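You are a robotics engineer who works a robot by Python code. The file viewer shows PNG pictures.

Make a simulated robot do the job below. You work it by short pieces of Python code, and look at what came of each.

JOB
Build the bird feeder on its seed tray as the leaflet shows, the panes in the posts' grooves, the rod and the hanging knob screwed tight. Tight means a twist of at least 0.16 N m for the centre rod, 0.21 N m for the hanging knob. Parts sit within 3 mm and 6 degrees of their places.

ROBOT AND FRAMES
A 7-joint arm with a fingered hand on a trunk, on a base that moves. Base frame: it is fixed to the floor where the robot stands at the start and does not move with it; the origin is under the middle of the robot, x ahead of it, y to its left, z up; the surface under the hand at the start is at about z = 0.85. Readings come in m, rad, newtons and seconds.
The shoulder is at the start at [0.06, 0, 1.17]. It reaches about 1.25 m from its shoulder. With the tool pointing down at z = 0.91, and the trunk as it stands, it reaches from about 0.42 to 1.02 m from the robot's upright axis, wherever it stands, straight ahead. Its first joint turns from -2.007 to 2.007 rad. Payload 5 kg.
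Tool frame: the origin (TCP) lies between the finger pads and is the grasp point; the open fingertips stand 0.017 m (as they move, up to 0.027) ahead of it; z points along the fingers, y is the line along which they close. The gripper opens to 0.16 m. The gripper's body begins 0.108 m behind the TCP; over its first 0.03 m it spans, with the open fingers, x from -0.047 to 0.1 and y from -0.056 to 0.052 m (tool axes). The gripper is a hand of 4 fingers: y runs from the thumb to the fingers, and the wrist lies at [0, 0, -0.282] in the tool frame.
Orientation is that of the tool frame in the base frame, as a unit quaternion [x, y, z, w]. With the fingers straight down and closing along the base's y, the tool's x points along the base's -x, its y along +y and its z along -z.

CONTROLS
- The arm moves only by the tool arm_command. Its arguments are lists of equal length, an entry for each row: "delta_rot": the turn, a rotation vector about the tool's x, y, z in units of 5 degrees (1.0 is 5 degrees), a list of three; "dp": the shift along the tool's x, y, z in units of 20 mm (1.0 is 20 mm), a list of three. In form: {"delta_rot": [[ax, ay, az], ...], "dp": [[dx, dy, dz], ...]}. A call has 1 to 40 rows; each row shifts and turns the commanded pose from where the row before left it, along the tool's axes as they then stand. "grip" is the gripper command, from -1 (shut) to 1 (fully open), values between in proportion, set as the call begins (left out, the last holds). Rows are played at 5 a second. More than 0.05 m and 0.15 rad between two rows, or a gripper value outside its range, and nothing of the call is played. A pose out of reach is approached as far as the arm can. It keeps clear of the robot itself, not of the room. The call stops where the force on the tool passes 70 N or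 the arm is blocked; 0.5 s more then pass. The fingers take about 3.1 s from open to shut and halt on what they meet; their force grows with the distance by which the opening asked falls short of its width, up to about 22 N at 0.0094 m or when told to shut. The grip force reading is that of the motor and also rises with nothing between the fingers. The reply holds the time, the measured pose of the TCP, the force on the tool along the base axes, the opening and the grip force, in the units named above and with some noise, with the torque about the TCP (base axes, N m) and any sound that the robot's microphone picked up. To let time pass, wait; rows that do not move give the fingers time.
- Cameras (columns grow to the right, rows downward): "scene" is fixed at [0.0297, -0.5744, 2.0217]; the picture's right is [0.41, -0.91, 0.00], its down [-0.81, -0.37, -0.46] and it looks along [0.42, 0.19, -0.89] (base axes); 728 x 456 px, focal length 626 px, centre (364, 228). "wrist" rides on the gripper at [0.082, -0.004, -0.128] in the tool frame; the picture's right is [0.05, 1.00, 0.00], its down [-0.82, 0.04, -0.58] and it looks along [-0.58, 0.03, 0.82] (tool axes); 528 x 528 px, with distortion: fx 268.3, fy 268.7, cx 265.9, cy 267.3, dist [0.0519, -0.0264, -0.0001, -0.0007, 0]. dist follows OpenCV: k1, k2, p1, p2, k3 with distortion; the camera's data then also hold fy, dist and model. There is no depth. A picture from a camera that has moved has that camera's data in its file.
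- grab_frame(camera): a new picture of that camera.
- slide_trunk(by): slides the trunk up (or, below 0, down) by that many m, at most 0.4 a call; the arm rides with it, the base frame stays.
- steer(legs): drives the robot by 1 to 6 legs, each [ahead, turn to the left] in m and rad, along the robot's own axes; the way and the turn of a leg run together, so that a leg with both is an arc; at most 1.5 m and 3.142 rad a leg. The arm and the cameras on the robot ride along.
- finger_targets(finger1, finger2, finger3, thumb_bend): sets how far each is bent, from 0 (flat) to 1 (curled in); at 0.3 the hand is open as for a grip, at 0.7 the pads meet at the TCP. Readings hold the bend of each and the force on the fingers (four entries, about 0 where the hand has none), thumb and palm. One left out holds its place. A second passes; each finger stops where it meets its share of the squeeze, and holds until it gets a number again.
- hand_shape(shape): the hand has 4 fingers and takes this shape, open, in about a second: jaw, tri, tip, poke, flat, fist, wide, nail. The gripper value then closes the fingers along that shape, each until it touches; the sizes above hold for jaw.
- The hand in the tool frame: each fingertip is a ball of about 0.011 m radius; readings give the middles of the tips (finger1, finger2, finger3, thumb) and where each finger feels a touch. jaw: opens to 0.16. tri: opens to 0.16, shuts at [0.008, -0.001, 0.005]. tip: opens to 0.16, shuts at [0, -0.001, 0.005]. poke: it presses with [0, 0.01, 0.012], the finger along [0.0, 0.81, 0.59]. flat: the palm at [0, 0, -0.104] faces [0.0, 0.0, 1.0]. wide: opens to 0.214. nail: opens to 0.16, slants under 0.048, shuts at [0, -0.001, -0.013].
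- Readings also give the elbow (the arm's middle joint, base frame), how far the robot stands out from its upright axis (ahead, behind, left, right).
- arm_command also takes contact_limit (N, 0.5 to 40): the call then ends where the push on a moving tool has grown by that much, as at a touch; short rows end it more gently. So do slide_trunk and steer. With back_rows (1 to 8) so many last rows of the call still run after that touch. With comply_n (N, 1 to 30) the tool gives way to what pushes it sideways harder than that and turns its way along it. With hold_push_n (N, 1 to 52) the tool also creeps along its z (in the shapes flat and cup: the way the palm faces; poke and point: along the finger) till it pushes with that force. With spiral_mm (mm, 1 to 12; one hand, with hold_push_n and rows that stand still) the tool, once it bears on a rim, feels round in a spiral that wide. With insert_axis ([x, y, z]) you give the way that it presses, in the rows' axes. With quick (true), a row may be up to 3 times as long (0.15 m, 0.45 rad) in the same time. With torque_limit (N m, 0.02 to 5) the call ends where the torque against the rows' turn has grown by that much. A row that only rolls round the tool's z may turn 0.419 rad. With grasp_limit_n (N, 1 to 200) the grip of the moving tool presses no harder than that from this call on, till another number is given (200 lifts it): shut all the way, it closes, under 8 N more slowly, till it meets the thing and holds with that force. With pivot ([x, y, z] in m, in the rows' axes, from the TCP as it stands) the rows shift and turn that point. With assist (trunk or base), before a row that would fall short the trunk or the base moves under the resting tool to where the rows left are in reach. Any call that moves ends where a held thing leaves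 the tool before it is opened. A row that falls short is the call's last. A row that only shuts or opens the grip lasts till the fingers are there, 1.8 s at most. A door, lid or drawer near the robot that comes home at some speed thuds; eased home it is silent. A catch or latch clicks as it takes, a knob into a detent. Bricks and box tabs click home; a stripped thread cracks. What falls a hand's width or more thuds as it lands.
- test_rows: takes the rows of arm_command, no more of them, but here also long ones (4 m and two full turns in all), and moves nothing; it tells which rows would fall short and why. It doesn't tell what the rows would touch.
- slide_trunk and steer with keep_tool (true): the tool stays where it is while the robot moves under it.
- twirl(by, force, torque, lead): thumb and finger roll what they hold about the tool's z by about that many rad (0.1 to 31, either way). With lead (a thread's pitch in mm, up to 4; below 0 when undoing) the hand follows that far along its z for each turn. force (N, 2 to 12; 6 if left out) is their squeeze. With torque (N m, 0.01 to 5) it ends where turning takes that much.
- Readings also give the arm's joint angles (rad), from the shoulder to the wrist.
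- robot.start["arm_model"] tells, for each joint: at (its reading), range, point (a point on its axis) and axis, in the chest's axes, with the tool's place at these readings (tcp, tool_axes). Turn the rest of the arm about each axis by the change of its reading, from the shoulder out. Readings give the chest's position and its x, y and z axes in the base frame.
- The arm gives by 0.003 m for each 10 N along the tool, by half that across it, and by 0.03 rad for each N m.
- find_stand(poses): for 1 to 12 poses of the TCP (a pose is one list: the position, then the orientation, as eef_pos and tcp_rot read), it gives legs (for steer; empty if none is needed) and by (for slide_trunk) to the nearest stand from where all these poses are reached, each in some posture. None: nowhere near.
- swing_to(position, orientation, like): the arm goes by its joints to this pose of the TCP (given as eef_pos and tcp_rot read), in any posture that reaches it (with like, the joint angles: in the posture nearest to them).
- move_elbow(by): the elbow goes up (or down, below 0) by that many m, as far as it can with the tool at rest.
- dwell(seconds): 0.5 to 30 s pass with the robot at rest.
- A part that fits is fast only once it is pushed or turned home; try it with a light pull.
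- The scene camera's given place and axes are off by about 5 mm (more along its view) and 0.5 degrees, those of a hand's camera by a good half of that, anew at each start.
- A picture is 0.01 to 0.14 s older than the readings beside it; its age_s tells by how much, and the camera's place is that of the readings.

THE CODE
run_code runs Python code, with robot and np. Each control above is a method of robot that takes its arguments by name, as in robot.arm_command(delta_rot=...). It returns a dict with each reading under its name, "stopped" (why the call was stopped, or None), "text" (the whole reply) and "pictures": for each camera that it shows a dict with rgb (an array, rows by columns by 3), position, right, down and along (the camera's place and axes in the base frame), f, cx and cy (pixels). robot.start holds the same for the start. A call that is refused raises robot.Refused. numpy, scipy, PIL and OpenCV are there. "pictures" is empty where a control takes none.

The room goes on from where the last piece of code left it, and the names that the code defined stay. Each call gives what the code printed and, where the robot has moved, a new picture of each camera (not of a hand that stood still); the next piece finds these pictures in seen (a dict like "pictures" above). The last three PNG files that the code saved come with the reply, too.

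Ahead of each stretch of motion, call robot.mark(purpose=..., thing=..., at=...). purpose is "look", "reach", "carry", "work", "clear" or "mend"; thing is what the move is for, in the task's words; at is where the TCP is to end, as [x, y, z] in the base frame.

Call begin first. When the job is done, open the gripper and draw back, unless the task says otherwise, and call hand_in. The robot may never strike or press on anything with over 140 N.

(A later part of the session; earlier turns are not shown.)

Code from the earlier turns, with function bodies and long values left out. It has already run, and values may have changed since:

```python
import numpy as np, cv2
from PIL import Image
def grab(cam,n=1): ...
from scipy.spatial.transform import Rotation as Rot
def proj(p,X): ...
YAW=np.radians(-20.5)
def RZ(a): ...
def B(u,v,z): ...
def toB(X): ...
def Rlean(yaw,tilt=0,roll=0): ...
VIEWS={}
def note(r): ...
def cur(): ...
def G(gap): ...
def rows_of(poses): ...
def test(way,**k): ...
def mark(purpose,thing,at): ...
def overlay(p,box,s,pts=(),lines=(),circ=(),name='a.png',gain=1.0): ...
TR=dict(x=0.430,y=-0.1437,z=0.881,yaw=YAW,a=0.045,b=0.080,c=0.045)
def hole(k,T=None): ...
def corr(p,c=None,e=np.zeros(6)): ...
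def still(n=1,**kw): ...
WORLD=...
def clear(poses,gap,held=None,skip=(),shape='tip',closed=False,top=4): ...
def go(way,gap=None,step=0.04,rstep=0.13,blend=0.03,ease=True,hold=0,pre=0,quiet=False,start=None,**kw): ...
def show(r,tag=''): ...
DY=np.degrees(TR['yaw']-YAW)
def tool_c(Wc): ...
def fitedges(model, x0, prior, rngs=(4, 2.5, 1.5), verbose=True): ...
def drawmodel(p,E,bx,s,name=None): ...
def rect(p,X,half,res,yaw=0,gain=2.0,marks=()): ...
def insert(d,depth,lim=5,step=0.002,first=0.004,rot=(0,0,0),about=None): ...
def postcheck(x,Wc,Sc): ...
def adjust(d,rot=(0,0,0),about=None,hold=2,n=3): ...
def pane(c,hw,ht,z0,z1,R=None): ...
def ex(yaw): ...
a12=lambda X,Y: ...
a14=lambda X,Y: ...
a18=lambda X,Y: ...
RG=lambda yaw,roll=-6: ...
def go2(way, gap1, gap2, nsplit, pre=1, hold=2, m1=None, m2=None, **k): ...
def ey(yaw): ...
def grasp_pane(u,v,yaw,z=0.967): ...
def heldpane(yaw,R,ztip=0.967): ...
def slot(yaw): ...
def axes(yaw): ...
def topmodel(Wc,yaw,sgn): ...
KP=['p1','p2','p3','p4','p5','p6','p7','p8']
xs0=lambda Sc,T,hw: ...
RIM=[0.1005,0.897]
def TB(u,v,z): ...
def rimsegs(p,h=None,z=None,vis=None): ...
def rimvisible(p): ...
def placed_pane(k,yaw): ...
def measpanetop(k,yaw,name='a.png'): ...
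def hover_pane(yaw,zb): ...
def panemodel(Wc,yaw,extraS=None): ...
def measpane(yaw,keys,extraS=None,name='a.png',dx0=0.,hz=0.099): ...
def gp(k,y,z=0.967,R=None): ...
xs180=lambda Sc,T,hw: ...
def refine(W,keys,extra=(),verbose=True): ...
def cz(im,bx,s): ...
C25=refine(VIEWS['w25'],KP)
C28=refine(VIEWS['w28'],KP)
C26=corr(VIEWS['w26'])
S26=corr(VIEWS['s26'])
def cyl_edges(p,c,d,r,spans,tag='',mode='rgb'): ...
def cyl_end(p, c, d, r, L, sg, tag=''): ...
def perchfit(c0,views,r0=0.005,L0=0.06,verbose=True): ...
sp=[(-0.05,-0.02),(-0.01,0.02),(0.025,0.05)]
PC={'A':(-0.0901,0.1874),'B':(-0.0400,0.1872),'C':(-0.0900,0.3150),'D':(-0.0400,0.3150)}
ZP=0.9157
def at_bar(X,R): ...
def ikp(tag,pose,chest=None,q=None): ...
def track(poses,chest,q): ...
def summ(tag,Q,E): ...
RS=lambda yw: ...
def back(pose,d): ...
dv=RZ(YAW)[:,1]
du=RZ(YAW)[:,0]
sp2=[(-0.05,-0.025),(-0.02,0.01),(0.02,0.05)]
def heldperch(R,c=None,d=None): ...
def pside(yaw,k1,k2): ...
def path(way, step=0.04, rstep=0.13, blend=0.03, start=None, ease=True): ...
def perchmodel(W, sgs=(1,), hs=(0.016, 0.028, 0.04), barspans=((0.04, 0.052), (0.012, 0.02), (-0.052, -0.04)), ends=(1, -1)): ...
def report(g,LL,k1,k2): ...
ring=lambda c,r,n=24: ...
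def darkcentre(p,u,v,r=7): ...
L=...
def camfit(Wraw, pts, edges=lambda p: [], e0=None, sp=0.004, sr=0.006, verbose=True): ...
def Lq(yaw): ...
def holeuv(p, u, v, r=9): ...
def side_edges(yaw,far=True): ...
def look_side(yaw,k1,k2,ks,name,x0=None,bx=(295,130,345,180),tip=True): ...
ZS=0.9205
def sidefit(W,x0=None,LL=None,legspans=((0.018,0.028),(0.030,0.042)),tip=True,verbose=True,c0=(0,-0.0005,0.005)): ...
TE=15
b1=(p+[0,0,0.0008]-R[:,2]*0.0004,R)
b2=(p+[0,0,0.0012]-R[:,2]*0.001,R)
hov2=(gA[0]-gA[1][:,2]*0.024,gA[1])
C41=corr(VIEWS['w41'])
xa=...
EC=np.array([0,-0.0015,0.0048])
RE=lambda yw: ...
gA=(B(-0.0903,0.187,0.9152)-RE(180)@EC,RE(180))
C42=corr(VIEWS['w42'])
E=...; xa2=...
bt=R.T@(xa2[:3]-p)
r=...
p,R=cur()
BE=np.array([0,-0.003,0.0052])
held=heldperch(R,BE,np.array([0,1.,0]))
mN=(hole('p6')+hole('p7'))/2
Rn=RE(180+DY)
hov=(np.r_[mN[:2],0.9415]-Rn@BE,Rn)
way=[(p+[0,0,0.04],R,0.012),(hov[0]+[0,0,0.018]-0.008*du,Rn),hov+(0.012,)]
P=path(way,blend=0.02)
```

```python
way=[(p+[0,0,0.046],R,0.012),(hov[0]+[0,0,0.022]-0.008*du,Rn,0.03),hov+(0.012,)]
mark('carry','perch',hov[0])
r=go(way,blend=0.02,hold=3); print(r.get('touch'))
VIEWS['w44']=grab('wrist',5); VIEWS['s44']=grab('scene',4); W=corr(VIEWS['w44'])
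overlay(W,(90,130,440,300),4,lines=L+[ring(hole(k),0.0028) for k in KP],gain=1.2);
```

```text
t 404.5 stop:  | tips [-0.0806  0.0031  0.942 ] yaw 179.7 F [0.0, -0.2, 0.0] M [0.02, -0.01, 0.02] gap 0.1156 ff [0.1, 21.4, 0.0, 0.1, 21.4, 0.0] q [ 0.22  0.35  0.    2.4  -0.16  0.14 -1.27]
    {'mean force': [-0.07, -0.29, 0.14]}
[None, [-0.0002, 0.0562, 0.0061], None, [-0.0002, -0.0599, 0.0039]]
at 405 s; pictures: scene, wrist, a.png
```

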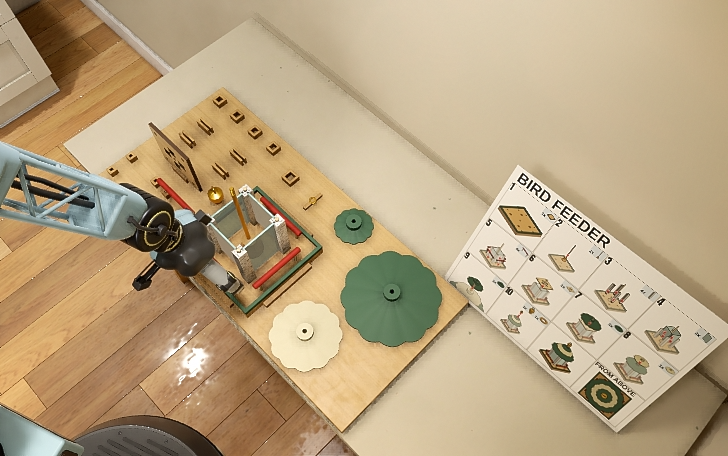

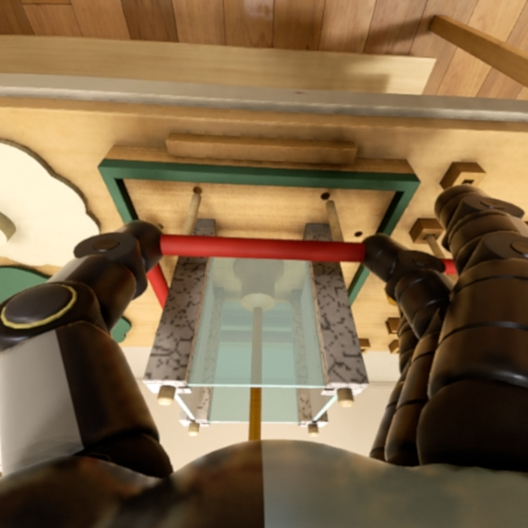

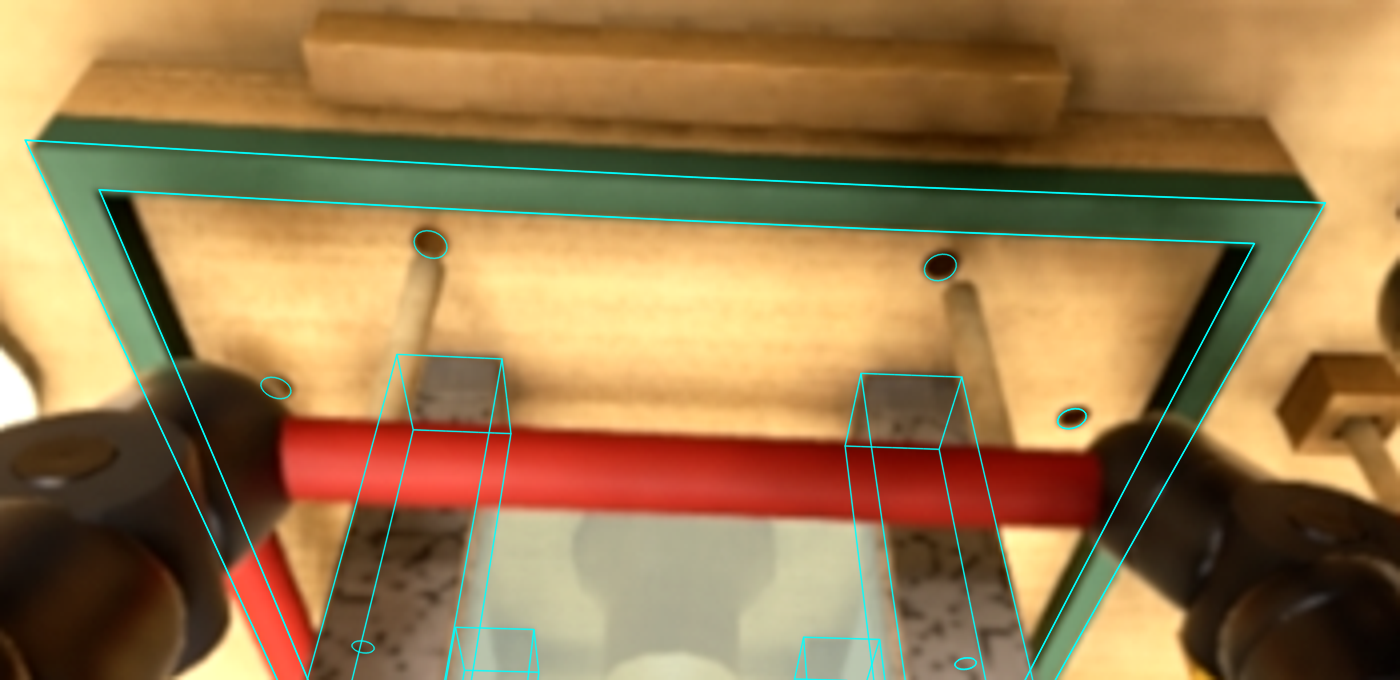

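```python
def front_edges(yaw):
    A=RZ(TR['yaw']+np.radians(yaw)); c=hole('c'); L=lambda r,a,z: np.r_[(c+r*A[:,0]-a*A[:,1])[:2],z]; h,z=RIM
    def f(p):
        E=[(p,L(h-0.008,a,z),L(h-0.008,a+0.03,z),'rgb',0.4,'in') for a in (-0.08,-0.03,0.0,0.05)]
        E+=[(p,L(0.06,s*h,z),L(0.095,s*h,z),'rgb',0.25,'side') for s in (1,-1)]
        for s in (1,-1):
            E+=[(p,L(0.055,s*0.038,0.8885),L(0.055,s*0.05,0.8885),'rgb',0.5,'foot'),(p,L(0.055,s*0.055,0.975),L(0.055,s*0.055,1.005),'rgb',1.0,'post'),(p,L(0.055,s*0.037,1.009),L(0.055,s*0.053,1.009),'rgb',0.6,'top')]
        return E
    return f
def endfit(W,ref,x0=None,tip=True,legspans=((0.02,0.03),(0.031,0.041)),verbose=True):
    p,R=tool_c(W); c0,d0,dn0=ref
    def geo(x):
        Q=Rot.from_rotvec(x[3:6]).as_matrix(); return p+R@(c0+x[:3]),R@Q@d0,R@Q@dn0
    def m(x):
        c,d,dn=geo(x); E=cyl_edges(W,c,d,0.0058,((0.035,0.05),(-0.015,0.015),(-0.05,-0.035)),'b')
        for s in (1,-1):
            t=c+s*0.045*d; E+=[e[:4]+(0.4,e[5]) for e in cyl_edges(W,t,dn,0.0027,legspans,'l')]
            if tip: E+=cyl_end(W,t,dn,0.0025,0.0438,1,'t')
        return E
    x,sd=fitedges(m,np.zeros(6) if x0 is None else x0,lambda x:x/[0.001,0.003,0.001,0.006,0.04,0.006],rngs=(2.5,2,1.5),verbose=verbose)
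    print('in tool',np.round(x[:3]*1000,1),np.round(np.degrees(x[3:6]),2),'sd',np.round(sd*1000,1)); return x,m(x),geo(x)
pt,Rt=tool_c(corr(VIEWS['w43'])); refA=(np.array([0.0,-0.0018,0.005]),Rt.T@dv,Rt.T@np.array([0,0,-1.])); print(refA)
x43,E,g=endfit(corr(VIEWS['w43']),refA,tip=False,legspans=((0.018,0.028),))
W=corr(VIEWS['w44']); pts=[(hole(k),darkcentre(W,*proj(W,hole(k)),6)) for k in ('p7','p8')]+[(hole('p6'),np.array([90+430/4,130+244/4]))]
W44,e44=camfit(VIEWS['w44'],pts,front_edges(180),sp=0.002,sr=0.004)
x44,E,g44=endfit(W44,refA,x43); print('bar',toB(g44[0]),g44[1]@RZ(YAW),g44[2]@RZ(YAW)); report(g44,0.0438,'p7','p6')
def showlegs(W,E,k1,k2):
    out=[]
    for k in (k2,k1):
        u,v=proj(W,hole(k)).astype(int); b=(u-20,v-14,u+20,v+36); out+=[overlay(W,b,9,name=None,gain=1.1),overlay(W,b,9,lines=[[e[1],e[2]] for e in E]+[ring(hole(k),0.003)],name=None,gain=1.1)]
    Image.fromarray(np.hstack(out)).save('a.png')
showlegs(W44,E,'p7','p6')
```

```text
(array([ 0.    , -0.0018,  0.005 ]), array([-0.0031,  0.9999,  0.013 ]), array([ 0.2559, -0.0118,  0.9666]))
edges [('b+', 0.0), ('b-', -0.0), ('b+', 0.1), ('b-', -0.0), ('b+', -0.1), ('b-', 0.0), ('l+', -0.2), ('l-', 0.4), ('l+', 0.0), ('l-', -0.1)]
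in tool [ 0.4 -0.4 -0.4] [-0.13  1.48  0.25] sd [ 0.4  0.2  0.7  5.9 28.9  4. ]
edges [('in', 0.6), ('in', 0.6), ('in', 0.6), ('in', 0.7), ('side', 0.3), ('side', -0.1), ('foot', -0.4), ('post', -0.4), ('top', -1.3), ('foot', 0.7), ('post', 1.3), ('top', 1.4)]
cam shift uvz [ 0.   0.3 -0.3] rot deg [ 0.01 -0.11 -0.19] sd [0.6 0.7 0.5 2.6 3.5 2.6] pts [array([-0.3,  0.5]), array([0., 0.]), array([ 0.2, -0. ])]
edges [('b+', 0.0), ('b-', -0.1), ('b+', 0.1), ('b-', -0.1), ('b+', -0.1), ('b-', 0.5), ('l+', -0.4), ('l-', 0.8), ('l+', -0.6), ('l-', 0.4), ('te', -0.2), ('l+', -0.4), ('l-', -1.3), ('l+', 0.2), ('l-', 1.0), ('te', 0.2)]
in tool [ 0.6 -1.2 -1.3] [-0.04  1.89  0.06] sd [0.3 0.3 0.6 5.2 8.5 3.4]
bar [-0.0812  0.0015  0.9429] [0.0119 0.9999 0.0041] [-0.0297  0.0045 -0.9995]
p7 leg tip - hole (u,v,z) mm [-2.3  1.1 10.8]
p6 leg tip - hole (u,v,z) mm [-2.9  1.2 10.4]
at 405 s; pictures: a.png
```

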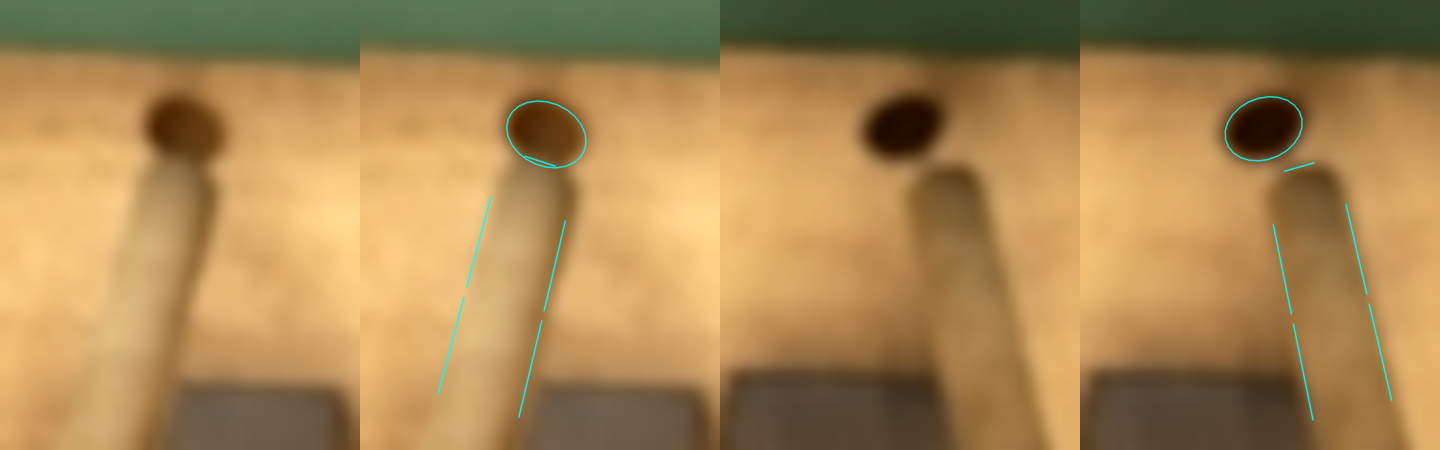

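```python
r=adjust(RZ(YAW)@np.array([0.0020,-0.0014,-0.0073]),rot=(0,-0.5,0.35),about=g44[0]+g44[2]*0.0438,n=4,hold=2)
VIEWS['w45']=grab('wrist',5); W=corr(VIEWS['w45']); pts=[(hole(k),darkcentre(W,*proj(W,hole(k)),6)) for k in ('p8',)]
W45,e45=camfit(VIEWS['w45'],pts,front_edges(180),sp=0.002,sr=0.004)
x45,E,g45=endfit(W45,refA,x44); print('bar',toB(g45[0]),g45[1]@RZ(YAW),g45[2]@RZ(YAW)); report(g45,0.0438,'p7','p6'); showlegs(W45,E,'p7','p6')
```

```text
t 405.8 stop:  | tips [-0.0783 -0.0004  0.9348] yaw -179.9 F [-0.5, 0.1, 0.4] M [0.0, 0.01, -0.02] gap 0.1156 ff [0.0, 21.4, 0.0, 0.1, 21.5, 0.0] q [ 0.22  0.36 -0.    2.4  -0.17  0.11 -1.28]
    {'mean force': [0.16, -0.02, -0.74]}
edges [('in', 0.0), ('in', 0.1), ('in', 0.3), ('in', 0.1), ('side', -0.2), ('side', 0.0), ('foot', -1.2), ('post', -0.1), ('top', -1.5), ('foot', 1.2), ('post', 1.3), ('top', -1.2)]
cam shift uvz [0.2 0.4 0.3] rot deg [ 0.08  0.03 -0.03] sd [0.5 0.7 0.5 2.6 3.4 2.6] pts [array([-0.7, -0.3])]
edges [('b+', -0.0), ('b-', 0.2), ('b+', -0.0), ('b-', -0.1), ('b+', -0.2), ('b-', 0.4), ('l+', -0.5), ('l-', 0.7), ('l+', -0.6), ('l-', 0.3), ('te', 0.1), ('l+', -0.5), ('l-', 0.5), ('l+', -0.3), ('l-', 0.6), ('te', -0.0)]
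in tool [ 0.3 -1.  -0.8] [-0.02  2.15  0.08] sd [0.3 0.3 0.5 5.2 7.5 3.4]
bar [-0.0786 -0.0011  0.9357] [0.0027 1.     0.0046] [-0.0262  0.0047 -0.9996]
p7 leg tip - hole (u,v,z) mm [ 0.1 -1.5  3.6]
p6 leg tip - hole (u,v,z) mm [ 0.3 -1.4  3.1]
at 406 s; pictures: scene, wrist, a.png
```

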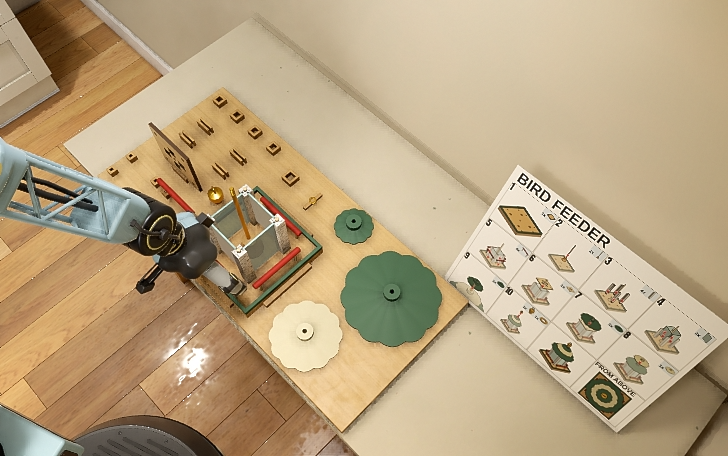

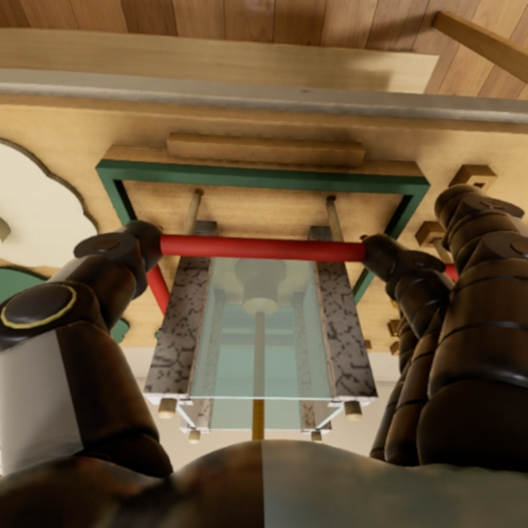

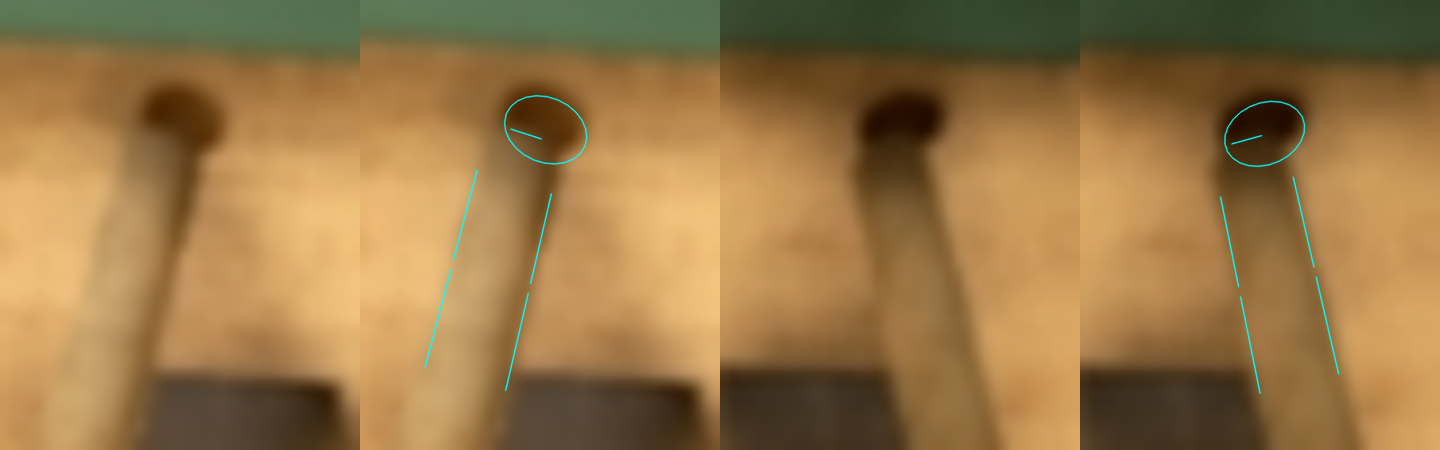

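```python
mark('carry','perch',np.r_[mN[:2],0.924])
r=insert(RZ(YAW)@np.array([-0.0010,0.0014,0]),0.019,lim=2.5,step=0.0015,first=0.0006,rot=(0,0,-0.1),about=g45[0]+g45[2]*0.0438); print(r.get('touch'))
VIEWS['w46']=grab('wrist',4); W=corr(VIEWS['w46'])
W46,e46=camfit(VIEWS['w46'],[],front_edges(180),sp=0.002,sr=0.004,verbose=False)
x46,E,g46=endfit(W46,refA,x45,tip=False,legspans=((0.018,0.028),),verbose=False); print('bar',toB(g46[0]),g46[1]@RZ(YAW),g46[2]@RZ(YAW)); report(g46,0.0438,'p7','p6'); showlegs(W46,E,'p7','p6')
```

```text
t 407.6 stop: stopped in row 7: the force on the tool changed by as much as was aske | tips [-0.0792  0.0016  0.9318] yaw -179.8 F [-0.6, -0.8, 1.1] M [-0.03, 0.0, 0.01] gap 0.1155 ff [0.1, 21.5, 0.0, 0.1, 22.1, 0.0] q [ 0.21  0.37 -0.01  2.4  -0.18  0.1  -1.27]
[None, [0.0, 0.0563, 0.0056], None, [0.0004, -0.0598, 0.0046]]
cam shift uvz [-0.8  0.7 -0.3] rot deg [ 0.03 -0.02 -0.06] sd [0.6 0.8 0.6 2.9 3.6 2.9] pts []
in tool [ 0.5 -1.  -1.1] [0.03 1.94 0.04] sd [ 0.5  0.3  0.9  5.2 36.9  3.7]
bar [-0.0808  0.001   0.9325] [0.0014 1.     0.0003] [-0.0201  0.0003 -0.9998]
p7 leg tip - hole (u,v,z) mm [-1.9  0.4  0.2]
p6 leg tip - hole (u,v,z) mm [-1.6  0.5  0.2]
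at 408 s; pictures: scene, wrist, a.png
```

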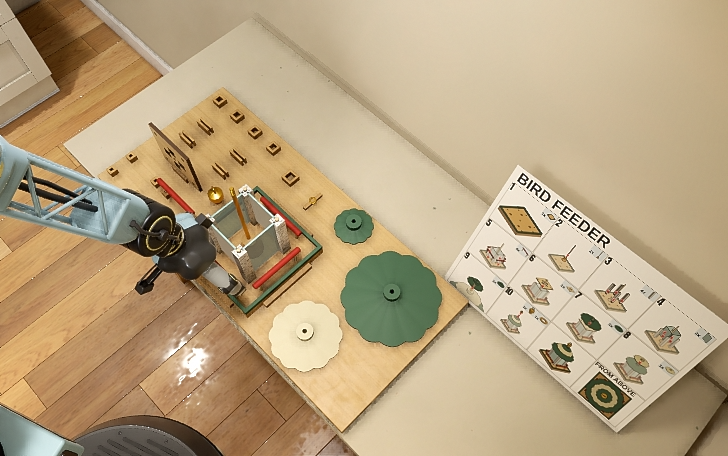

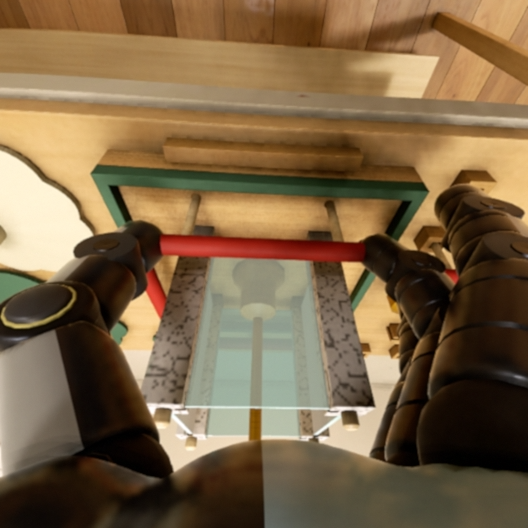

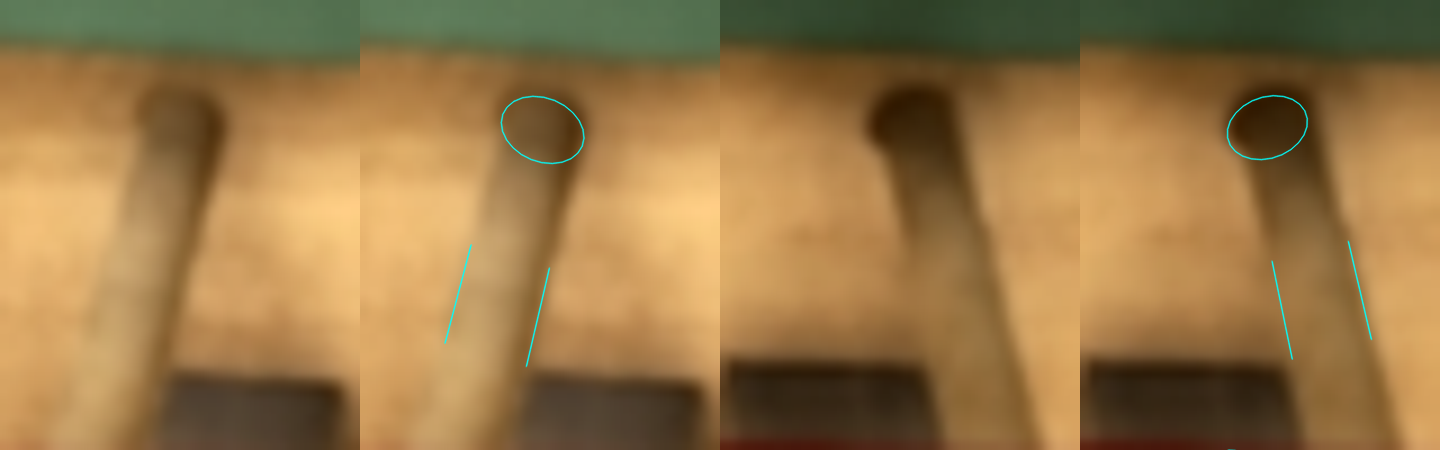

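```python
r=insert(RZ(YAW)@np.array([0.0012,-0.0003,0]),0.016,lim=2.5,step=0.0015,first=-0.0002); print(r.get('touch'))
VIEWS['w46']=grab('wrist',4); W=corr(VIEWS['w46'])
W46,e46=camfit(VIEWS['w46'],[],front_edges(180),sp=0.002,sr=0.004,verbose=False)
x46,E,g46=endfit(W46,refA,x45,tip=False,legspans=((0.018,0.028),),verbose=False); print('bar',toB(g46[0]),g46[1]@RZ(YAW),g46[2]@RZ(YAW)); report(g46,0.0438,'p7','p6'); showlegs(W46,E,'p7','p6')
```

```text
t 411.1 stop: stopped in row 15: the force on the tool changed by as much as was ask | tips [-0.0785  0.0011  0.9187] yaw -180.0 F [0.2, -0.2, 0.6] M [-0.05, 0.01, -0.01] gap 0.1155 ff [0.0, 21.8, 0.0, 0.0, 21.7, 0.1] q [ 0.2   0.4  -0.02  2.4  -0.18  0.07 -1.27]
[None, [0.0001, 0.0565, 0.0067], None, [-0.0002, -0.0598, 0.0044]]
cam shift uvz [-0.4  0.9 -0.1] rot deg [-0.07 -0.14  0.04] sd [0.6 0.8 0.7 3.1 4.1 2.9] pts []
in tool [ 0.6 -0.9 -1.4] [0.03 2.29 0.03] sd [ 0.6  0.3  0.9  5.2 38.7  3.7]
bar [-0.0797  0.0007  0.9201] [0.0009 1.     0.0019] [-0.0252  0.0019 -0.9997]
p7 leg tip - hole (u,v,z) mm [ -1.    0.1 -12.1]
p6 leg tip - hole (u,v,z) mm [ -0.6   0.2 -12.3]
at 411 s; pictures: scene, wrist, a.png
```

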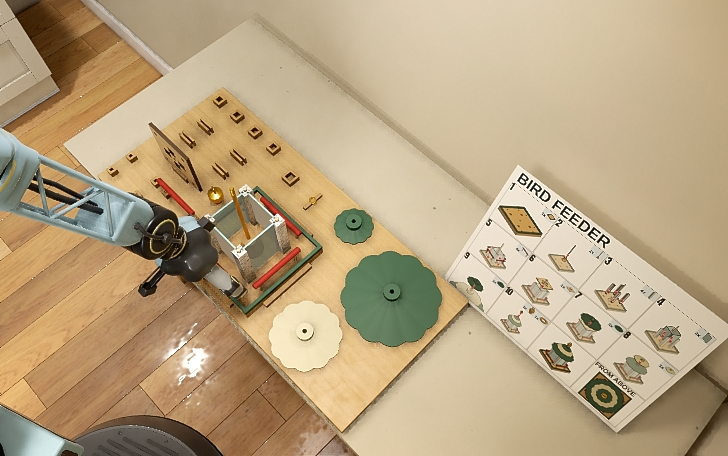

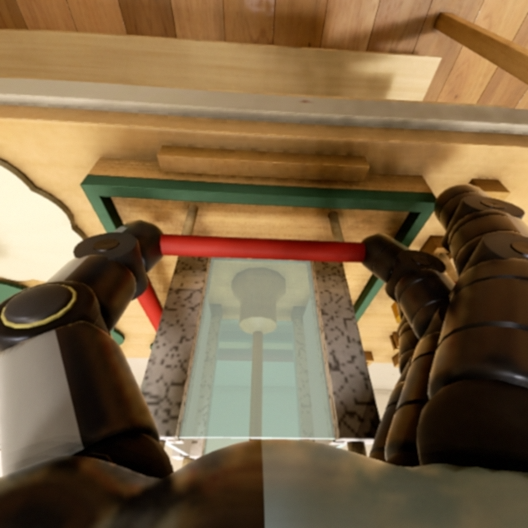

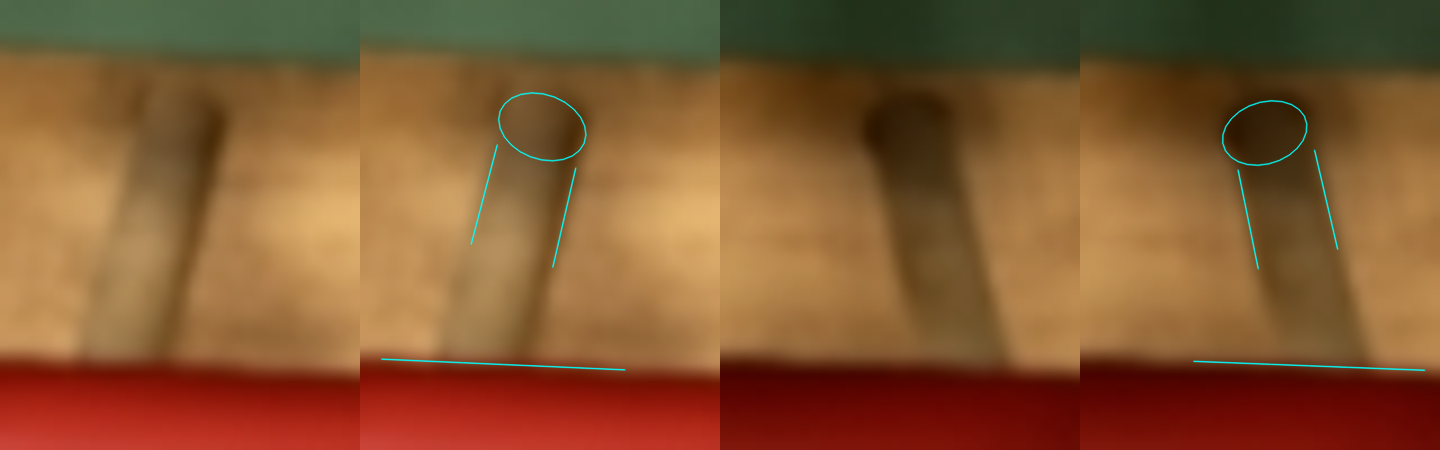

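```python
WORLD['perN']=(-0.0802,0,0.0058,0.0575,ZS-0.0058,ZS+0.0058)
p,R=cur(); gB=(B(-0.0401,0.1868,0.9152)-RE(180)@EC,RE(180)); hB=back(gB,0.024)
way=[(p+[0,0,0.035]-0.008*du,R,0.02),(B(-0.085,0.16,0.965)-R@EC,R),back(gB,0.042),hB+(0.015,)]
P=path(way,blend=0.025); clear(P,0.128,shape='tip',top=7); clear([hB,gB],0.128,shape='tip',top=5)
```

```text
clearance: [('perN', 'thumb', 5, 0.25), ('perN', 'finger', 8, 0.75), ('P2', 'idle', 8, 0.0), ('perV', 'thumb', 10, 0.0), ('perB', 'finger', 13, 11.0), ('perB', 'thumb', 14, 11.0), ('perB', 'idle', 14, 0.0)] rows 11
clearance: [('perB', 'finger', 6, 0.75), ('perB', 'thumb', 7, 1.0), ('rim3', 'thumb', 10, 1.0), ('ceil', 'idle', 16, 1.0), ('tray', 'thumb', 17, 1.0)] rows 1
at 411 s; pictures: none, as the robot has not moved
```

```python
mark('clear','perch',way[0][0])
r=still(1,grip=G(0.128)); print(r['finger_gap'],r.get('touch'))
mark('reach','perch',gB[0])
r=go(way,blend=0.025,hold=2); print(r['fingertips'])
VIEWS['w47']=grab('wrist',4); C47=corr(VIEWS['w47'])
xb,E=perchfit(B(*PC['B'],ZP),[(C47,sp2,(1,-1),'47'),(S26,sp,(1,-1),'s'),(C28,sp,(-1,),'28'),(C25,sp[:2],(),'25')],r0=0.0058,L0=0.0573)
p,R=cur(); print('bar in tool',R.T@(xb[:3]-p), R.T@(B(*PC['B'],ZP)-p), R.T@dv)
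drawmodel(C47,E,(130,150,400,290),5,'a.png');
```

```text
0.1305 None
 t 415.5 stop:  | tips [-0.0445  0.1871  0.9385] yaw 179.9 F [0.2, -0.3, -0.1] M [0.0, 0.02, -0.03] gap 0.1288 ff [0.1, 0.1, 0.0, 0.1, 0.0, 0.1] q [-0.25  0.47 -0.14  2.18 -0.19  0.26 -0.91]
    {'mean force': [-0.11, 0.09, -0.56]}
[[0.0306, 0.1234, -0.014], [-0.0002, 0.0731, 0.0069], [-0.0295, 0.1244, -0.014], [0.0003, -0.0771, 0.0049]]
edges [('47+', -0.0), ('47-', -0.0), ('47+', 0.1), ('47-', -0.0), ('47+', -0.0), ('47-', 0.0), ('47e', 0.0), ('47e', 0.0), ('s+', -0.1), ('s-', 0.0), ('s+', -0.1), ('s-', 0.1), ('s+', -0.1), ('s-', -0.0), ('se', -0.1), ('se', -0.0), ('28+', 0.1), ('28-', -0.3), ('28+', -0.2), ('28-', -0.0), ('28+', -0.2), ('28-', 0.0), ('28e', -0.0), ('25+', 0.0), ('25-', -0.0), ('25+', 0.2), ('25-', 0.1)]
[-0.0401  0.187   0.9163] -0.03 [0.0058 0.0572] sd [0.1  0.16 0.12 2.23 0.05 0.17]
bar in tool [ 0.0014 -0.0018  0.0276] [ 0.0015 -0.0017  0.0282] [0.0025 0.9999 0.0124]
at 416 s; pictures: scene, wrist, a.png
```

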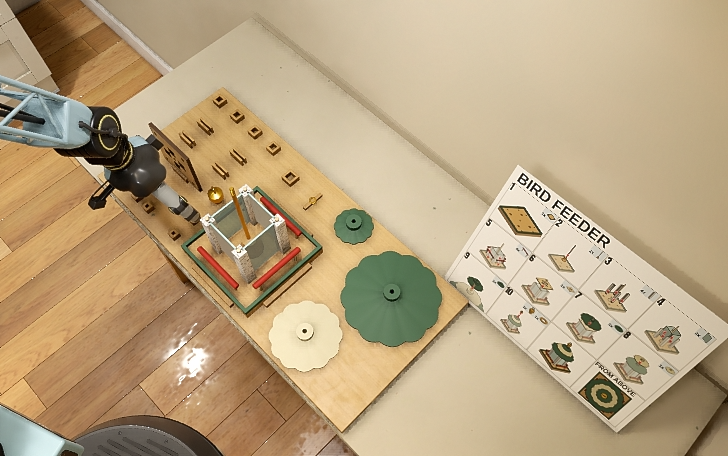

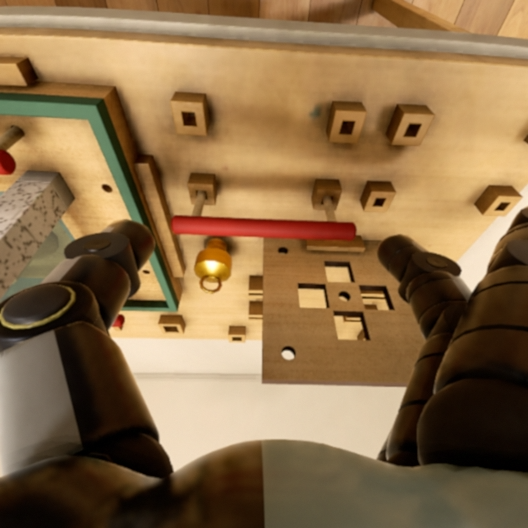

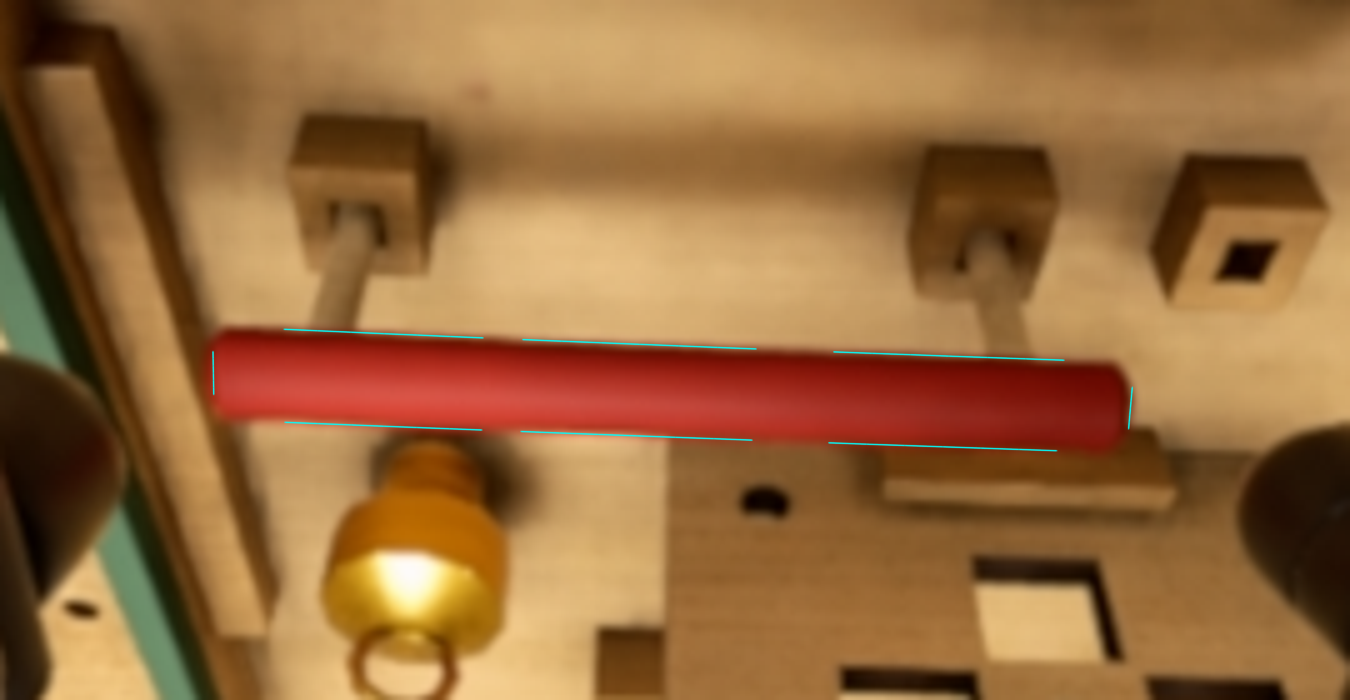

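```python
gB=(B(-0.0401,0.187,0.9161)-RE(180)@np.array([0,-0.002,0.005]),RE(180))
mark('reach','perch',gB[0])
r=go([gB],step=0.012,contact_limit=5,hold=1)
VIEWS['w48']=grab('wrist',3); C48=corr(VIEWS['w48'])
xb2,E=perchfit(B(-0.0401,0.187,0.9161),[(C48,sp2,(),'48'),(S26,sp,(1,-1),'s'),(C28,sp,(-1,),'28'),(C25,sp[:2],(),'25')],r0=0.0058,L0=0.0573,verbose=False)
p,R=cur(); bt=R.T@(xb2[:3]-p); print('bar in tool',bt)
if not r['stopped'] and abs(bt[0])<0.002 and abs(bt[2]-0.005)<0.0025:
    r=still(1,grip=-1); show(r); print(r.get('touch'),r['fingertips'])
    VIEWS['w49']=grab('wrist',4)
    p,R=cur(); WORLD.pop('perB'); held=heldperch(R,BE,np.array([0,1.,0]))
    mP=(hole('p1')+hole('p8'))/2; Rp=RE(90+DY); hov=(np.r_[mP[:2],0.9415]-Rp@BE,Rp)
    ab=lambda u,v,z,yw:(B(u,v,z)-RE(yw)@BE,RE(yw))
    way=[(p+[0,0,0.046],R,0.012),ab(-0.06,0.16,1.02,165),ab(-0.03,0.12,1.025,110),ab(0,0.097,0.99,90),(hov[0]+[0,0,0.018]+0.004*dv,Rp,0.03),hov+(0.012,)]
    P=path(way,blend=0.03); clear(P,0.110,held=held,shape='tip',closed=True,skip=('blkB1','blkB-1',('board','held')),top=9)
```

```text
t 417.1 stop:  | tips [-0.0409  0.1869  0.9165] yaw 179.9 F [-1.0, 0.8, 0.3] M [0.01, 0.01, 0.01] gap 0.1288 ff [0.0, 0.0, 0.1, 0.1, 0.1, 0.0] q [-0.25  0.51 -0.14  2.17 -0.19  0.22 -0.9 ]
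[-0.0401  0.185   0.9159] 0.06 [0.0059 0.0593] sd [0.24 0.6  0.12 2.47 0.06 0.63]
bar in tool [-0.0006 -0.0035  0.0057]
 t 418.9 stop:  | tips [-0.0409  0.1867  0.9164] yaw 179.9 F [0.2, -0.9, 0.2] M [-0.01, 0.02, -0.02] gap 0.1091 ff [0.1, 21.8, 0.0, 0.1, 21.8, 0.0] q [-0.25  0.51 -0.14  2.17 -0.2   0.22 -0.9 ]
    {'mean force': [-0.02, 0.07, 0.1]}
[None, [0.0009, 0.0571, 0.007], None, [0.0003, -0.0588, 0.0033]] [[0.0309, 0.1096, -0.0028], [-0.0003, 0.0639, 0.0061], [-0.0306, 0.1096, -0.003], [0.0002, -0.0684, 0.0037]]
clearance: [('tray', 'held', 4, 21.0), ('P4', 'idle', 9, 21.0), ('rim3', 'held', 9, 20.0), ('ceil', 'idle', 11, 5.5), ('P2', 'thumb', 15, 21.0), ('P4', 'finger', 16, 21.0), ('rim3', 'thumb', 17, 0.0), ('perU', 'finger', 17, 21.0), ('P4pin', 'idle', 18, 21.0)] rows 21
at 419 s; pictures: scene, wrist
```

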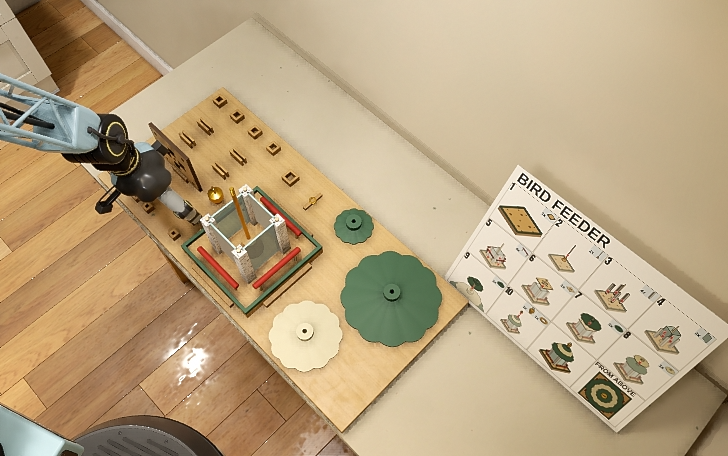

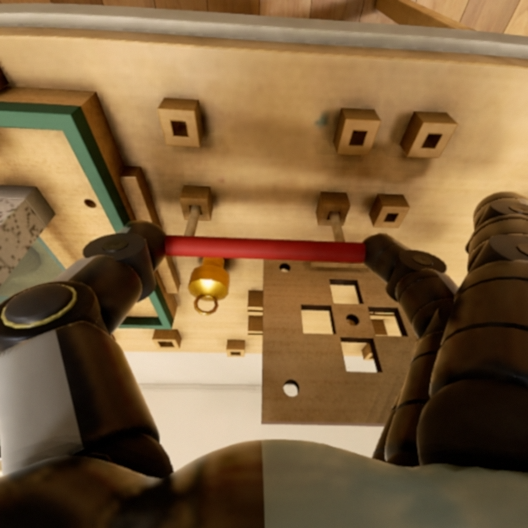

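```python
seat=(hov[0]-[0,0,0.022],hov[1]); clear([hov,seat],0.128,shape='tip',closed=True,top=7); clear([hov,seat],0.128,shape='tip',closed=False,top=5)
mark('carry','perch',hov[0])
r=go(way,blend=0.03,hold=3); print(r.get('touch'))
pt,Rt=tool_c(corr(VIEWS['w49'])); refB=(np.array([0.0,-0.0018,0.005]),Rt.T@dv,Rt.T@np.array([0,0,-1.]))
VIEWS['w50']=grab('wrist',5); W=corr(VIEWS['w50'])
overlay(W,(90,130,440,300),4,lines=L+[ring(hole(k),0.0028) for k in KP],gain=1.2,name='b.png');
```

```text
clearance: [('P4', 'idle', 5, 1.0), ('perU', 'finger', 11, 0.75), ('perN', 'thumb', 12, 0.75), ('perU', 'idle', 13, 1.0), ('rim3', 'idle', 13, 1.0), ('rim1', 'idle', 13, 1.0), ('rim3', 'thumb', 15, 1.0)] rows 1
clearance: [('P4', 'idle', 9, 1.0), ('perU', 'finger', 11, 0.75), ('perN', 'thumb', 12, 0.75), ('rim3', 'thumb', 15, 1.0), ('rim3', 'finger', 15, 1.0)] rows 1
 t 423.9 stop:  | tips [0.0017 0.0806 0.9398] yaw 90.1 F [0.0, 0.3, 0.2] M [-0.01, 0.0, -0.03] gap 0.1174 ff [0.1, 20.7, 0.1, 0.1, 20.6, 0.0] q [-0.43  0.65 -0.56  1.94  0.13  0.7   0.21]
    {'mean force': [0.21, -0.26, -0.3]}
[None, [-0.0003, 0.0561, 0.0071], None, [0.0002, -0.0595, 0.0052]]
at 424 s; pictures: scene, wrist, b.png
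```

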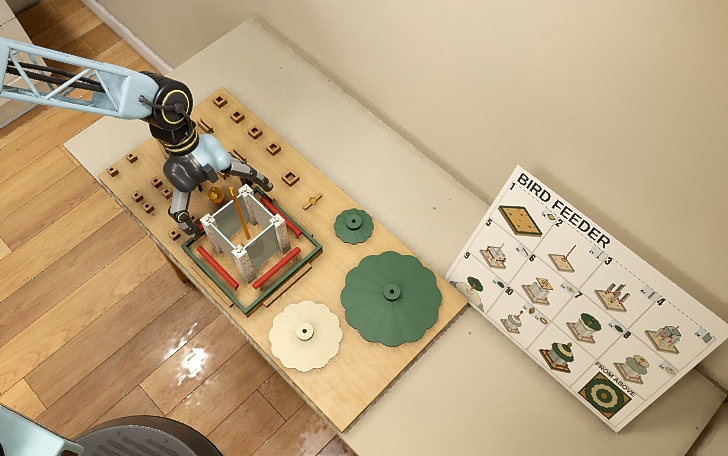

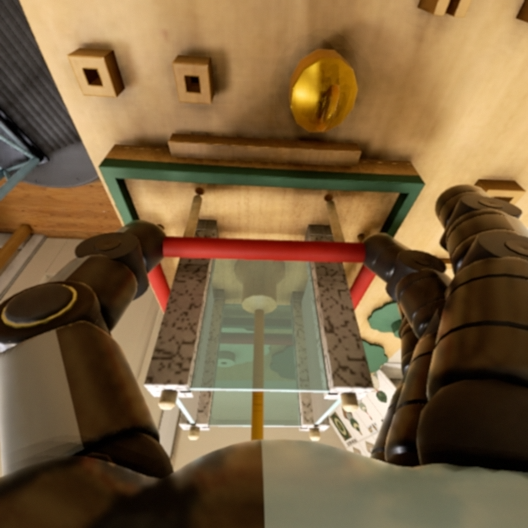

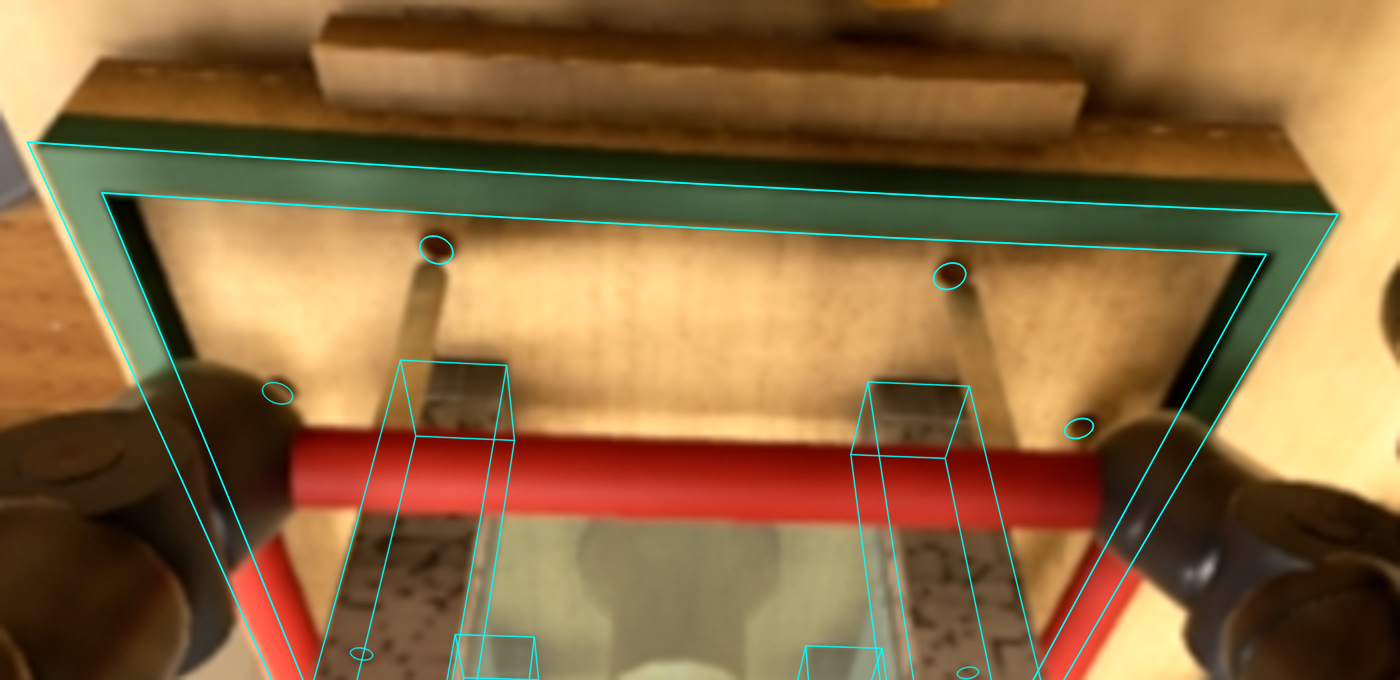

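```python
x49,E,g=endfit(corr(VIEWS['w49']),refB,tip=False,legspans=((0.018,0.028),),verbose=False); print(refB)
W50,e50=camfit(VIEWS['w50'],[],front_edges(90),sp=0.002,sr=0.004)
x50,E,g50=endfit(W50,refB,x49); print('bar',toB(g50[0]),g50[1]@RZ(YAW),g50[2]@RZ(YAW)); report(g50,0.0438,'p1','p8'); showlegs(W50,E,'p1','p8')
```

```text
in tool [ 0.1  0.2 -1. ] [-0.12  0.93  0.14] sd [ 0.5  0.3  0.8  5.7 33.3  3.8]
(array([ 0.    , -0.0018,  0.005 ]), array([0.0021, 0.9999, 0.0134]), array([ 0.2602, -0.0134,  0.9655]))
edges [('in', 0.2), ('in', 0.2), ('in', 0.2), ('in', 0.2), ('side', 0.4), ('side', -0.3), ('foot', -0.8), ('post', -0.9), ('top', -1.4), ('foot', 0.8), ('post', 1.1), ('top', 1.4)]
cam shift uvz [-0.2 -0.3  0.2] rot deg [-0.01  0.07 -0.03] sd [0.8 0.6 0.6 3.6 3.  2.9] pts []
edges [('b+', -0.2), ('b-', 0.2), ('b+', -0.2), ('b-', 0.1), ('b+', -0.1), ('b-', 0.5), ('l+', -0.8), ('l-', 0.3), ('l+', -0.1), ('l-', -0.3), ('te', -0.0), ('l+', -0.2), ('l-', 0.7), ('l+', -0.1), ('l-', 0.3), ('te', 0.9)]
in tool [-1.1 -0.1  0.2] [ 0.16  3.32 -0.02] sd [ 0.3  0.3  0.5  5.6 10.5  3.9]
bar [0.0008 0.0791 0.94  ] [ 1.      0.0054 -0.0014] [-0.0018  0.0645 -0.9979]
p1 leg tip - hole (u,v,z) mm [0.1 2.1 7.7]
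p8 leg tip - hole (u,v,z) mm [0.1 1.2 7.8]
at 424 s; pictures: a.png
```

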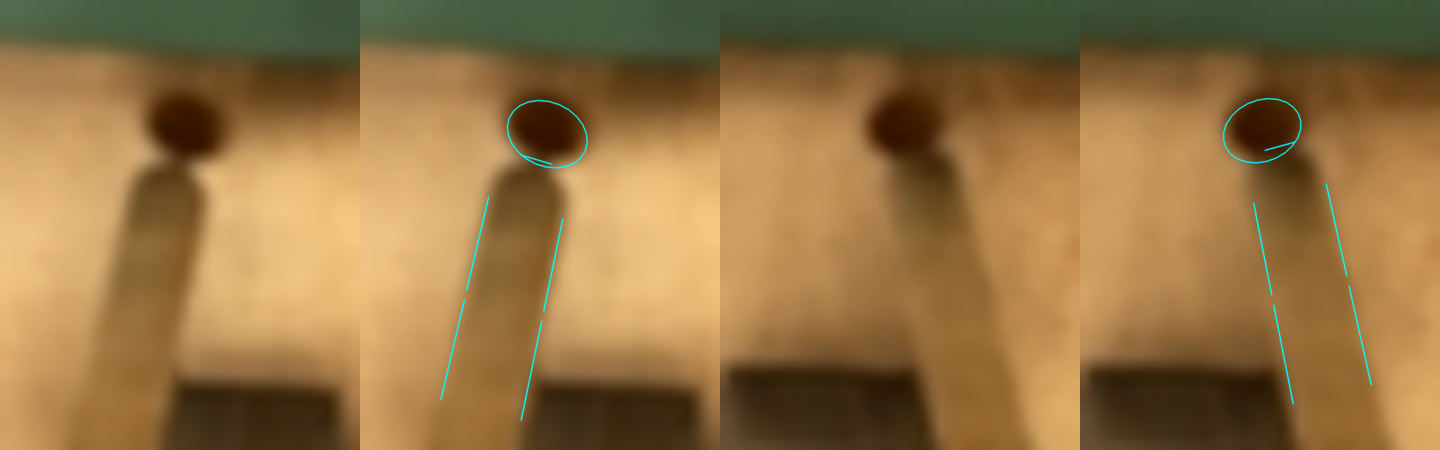

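```python
r=adjust(RZ(YAW)@np.array([0.0,-0.0009,-0.0052]),rot=(-2.5,0,-0.65),about=g50[0]+g50[2]*0.0438,n=4,hold=2)
VIEWS['w51']=grab('wrist',5)
W51,e51=camfit(VIEWS['w51'],[],front_edges(90),sp=0.002,sr=0.004,verbose=False)
x51,E,g51=endfit(W51,refB,x50,verbose=False); print('bar',toB(g51[0]),g51[1]@RZ(YAW),g51[2]@RZ(YAW)); report(g51,0.0438,'p1','p8'); showlegs(W51,E,'p1','p8')
```

```text
t 425.1 stop:  | tips [0.0012 0.0827 0.9344] yaw 89.3 F [-0.6, -0.3, -0.3] M [-0.02, 0.02, -0.01] gap 0.1174 ff [0.0, 20.7, 0.0, 0.1, 20.6, 0.0] q [-0.46  0.68 -0.58  1.92  0.1   0.71  0.26]
    {'mean force': [-0.67, -0.36, -0.13]}
cam shift uvz [ 0.8 -2.  -0.5] rot deg [-0.11  0.03  0.04] sd [0.7 0.6 0.5 3.9 2.4 2.8] pts []
in tool [-0.6 -0.2 -0.7] [ 0.07  1.85 -0.21] sd [0.3 0.2 0.4 5.4 8.4 3.7]
bar [0.0015 0.0802 0.9349] [ 1.     -0.0042  0.0005] [ 0.0005 -0.0058 -1.    ]
p1 leg tip - hole (u,v,z) mm [ 0.8 -0.3  2.6]
p8 leg tip - hole (u,v,z) mm [ 0.9 -0.4  2.6]
at 425 s; pictures: scene, wrist, a.png
```

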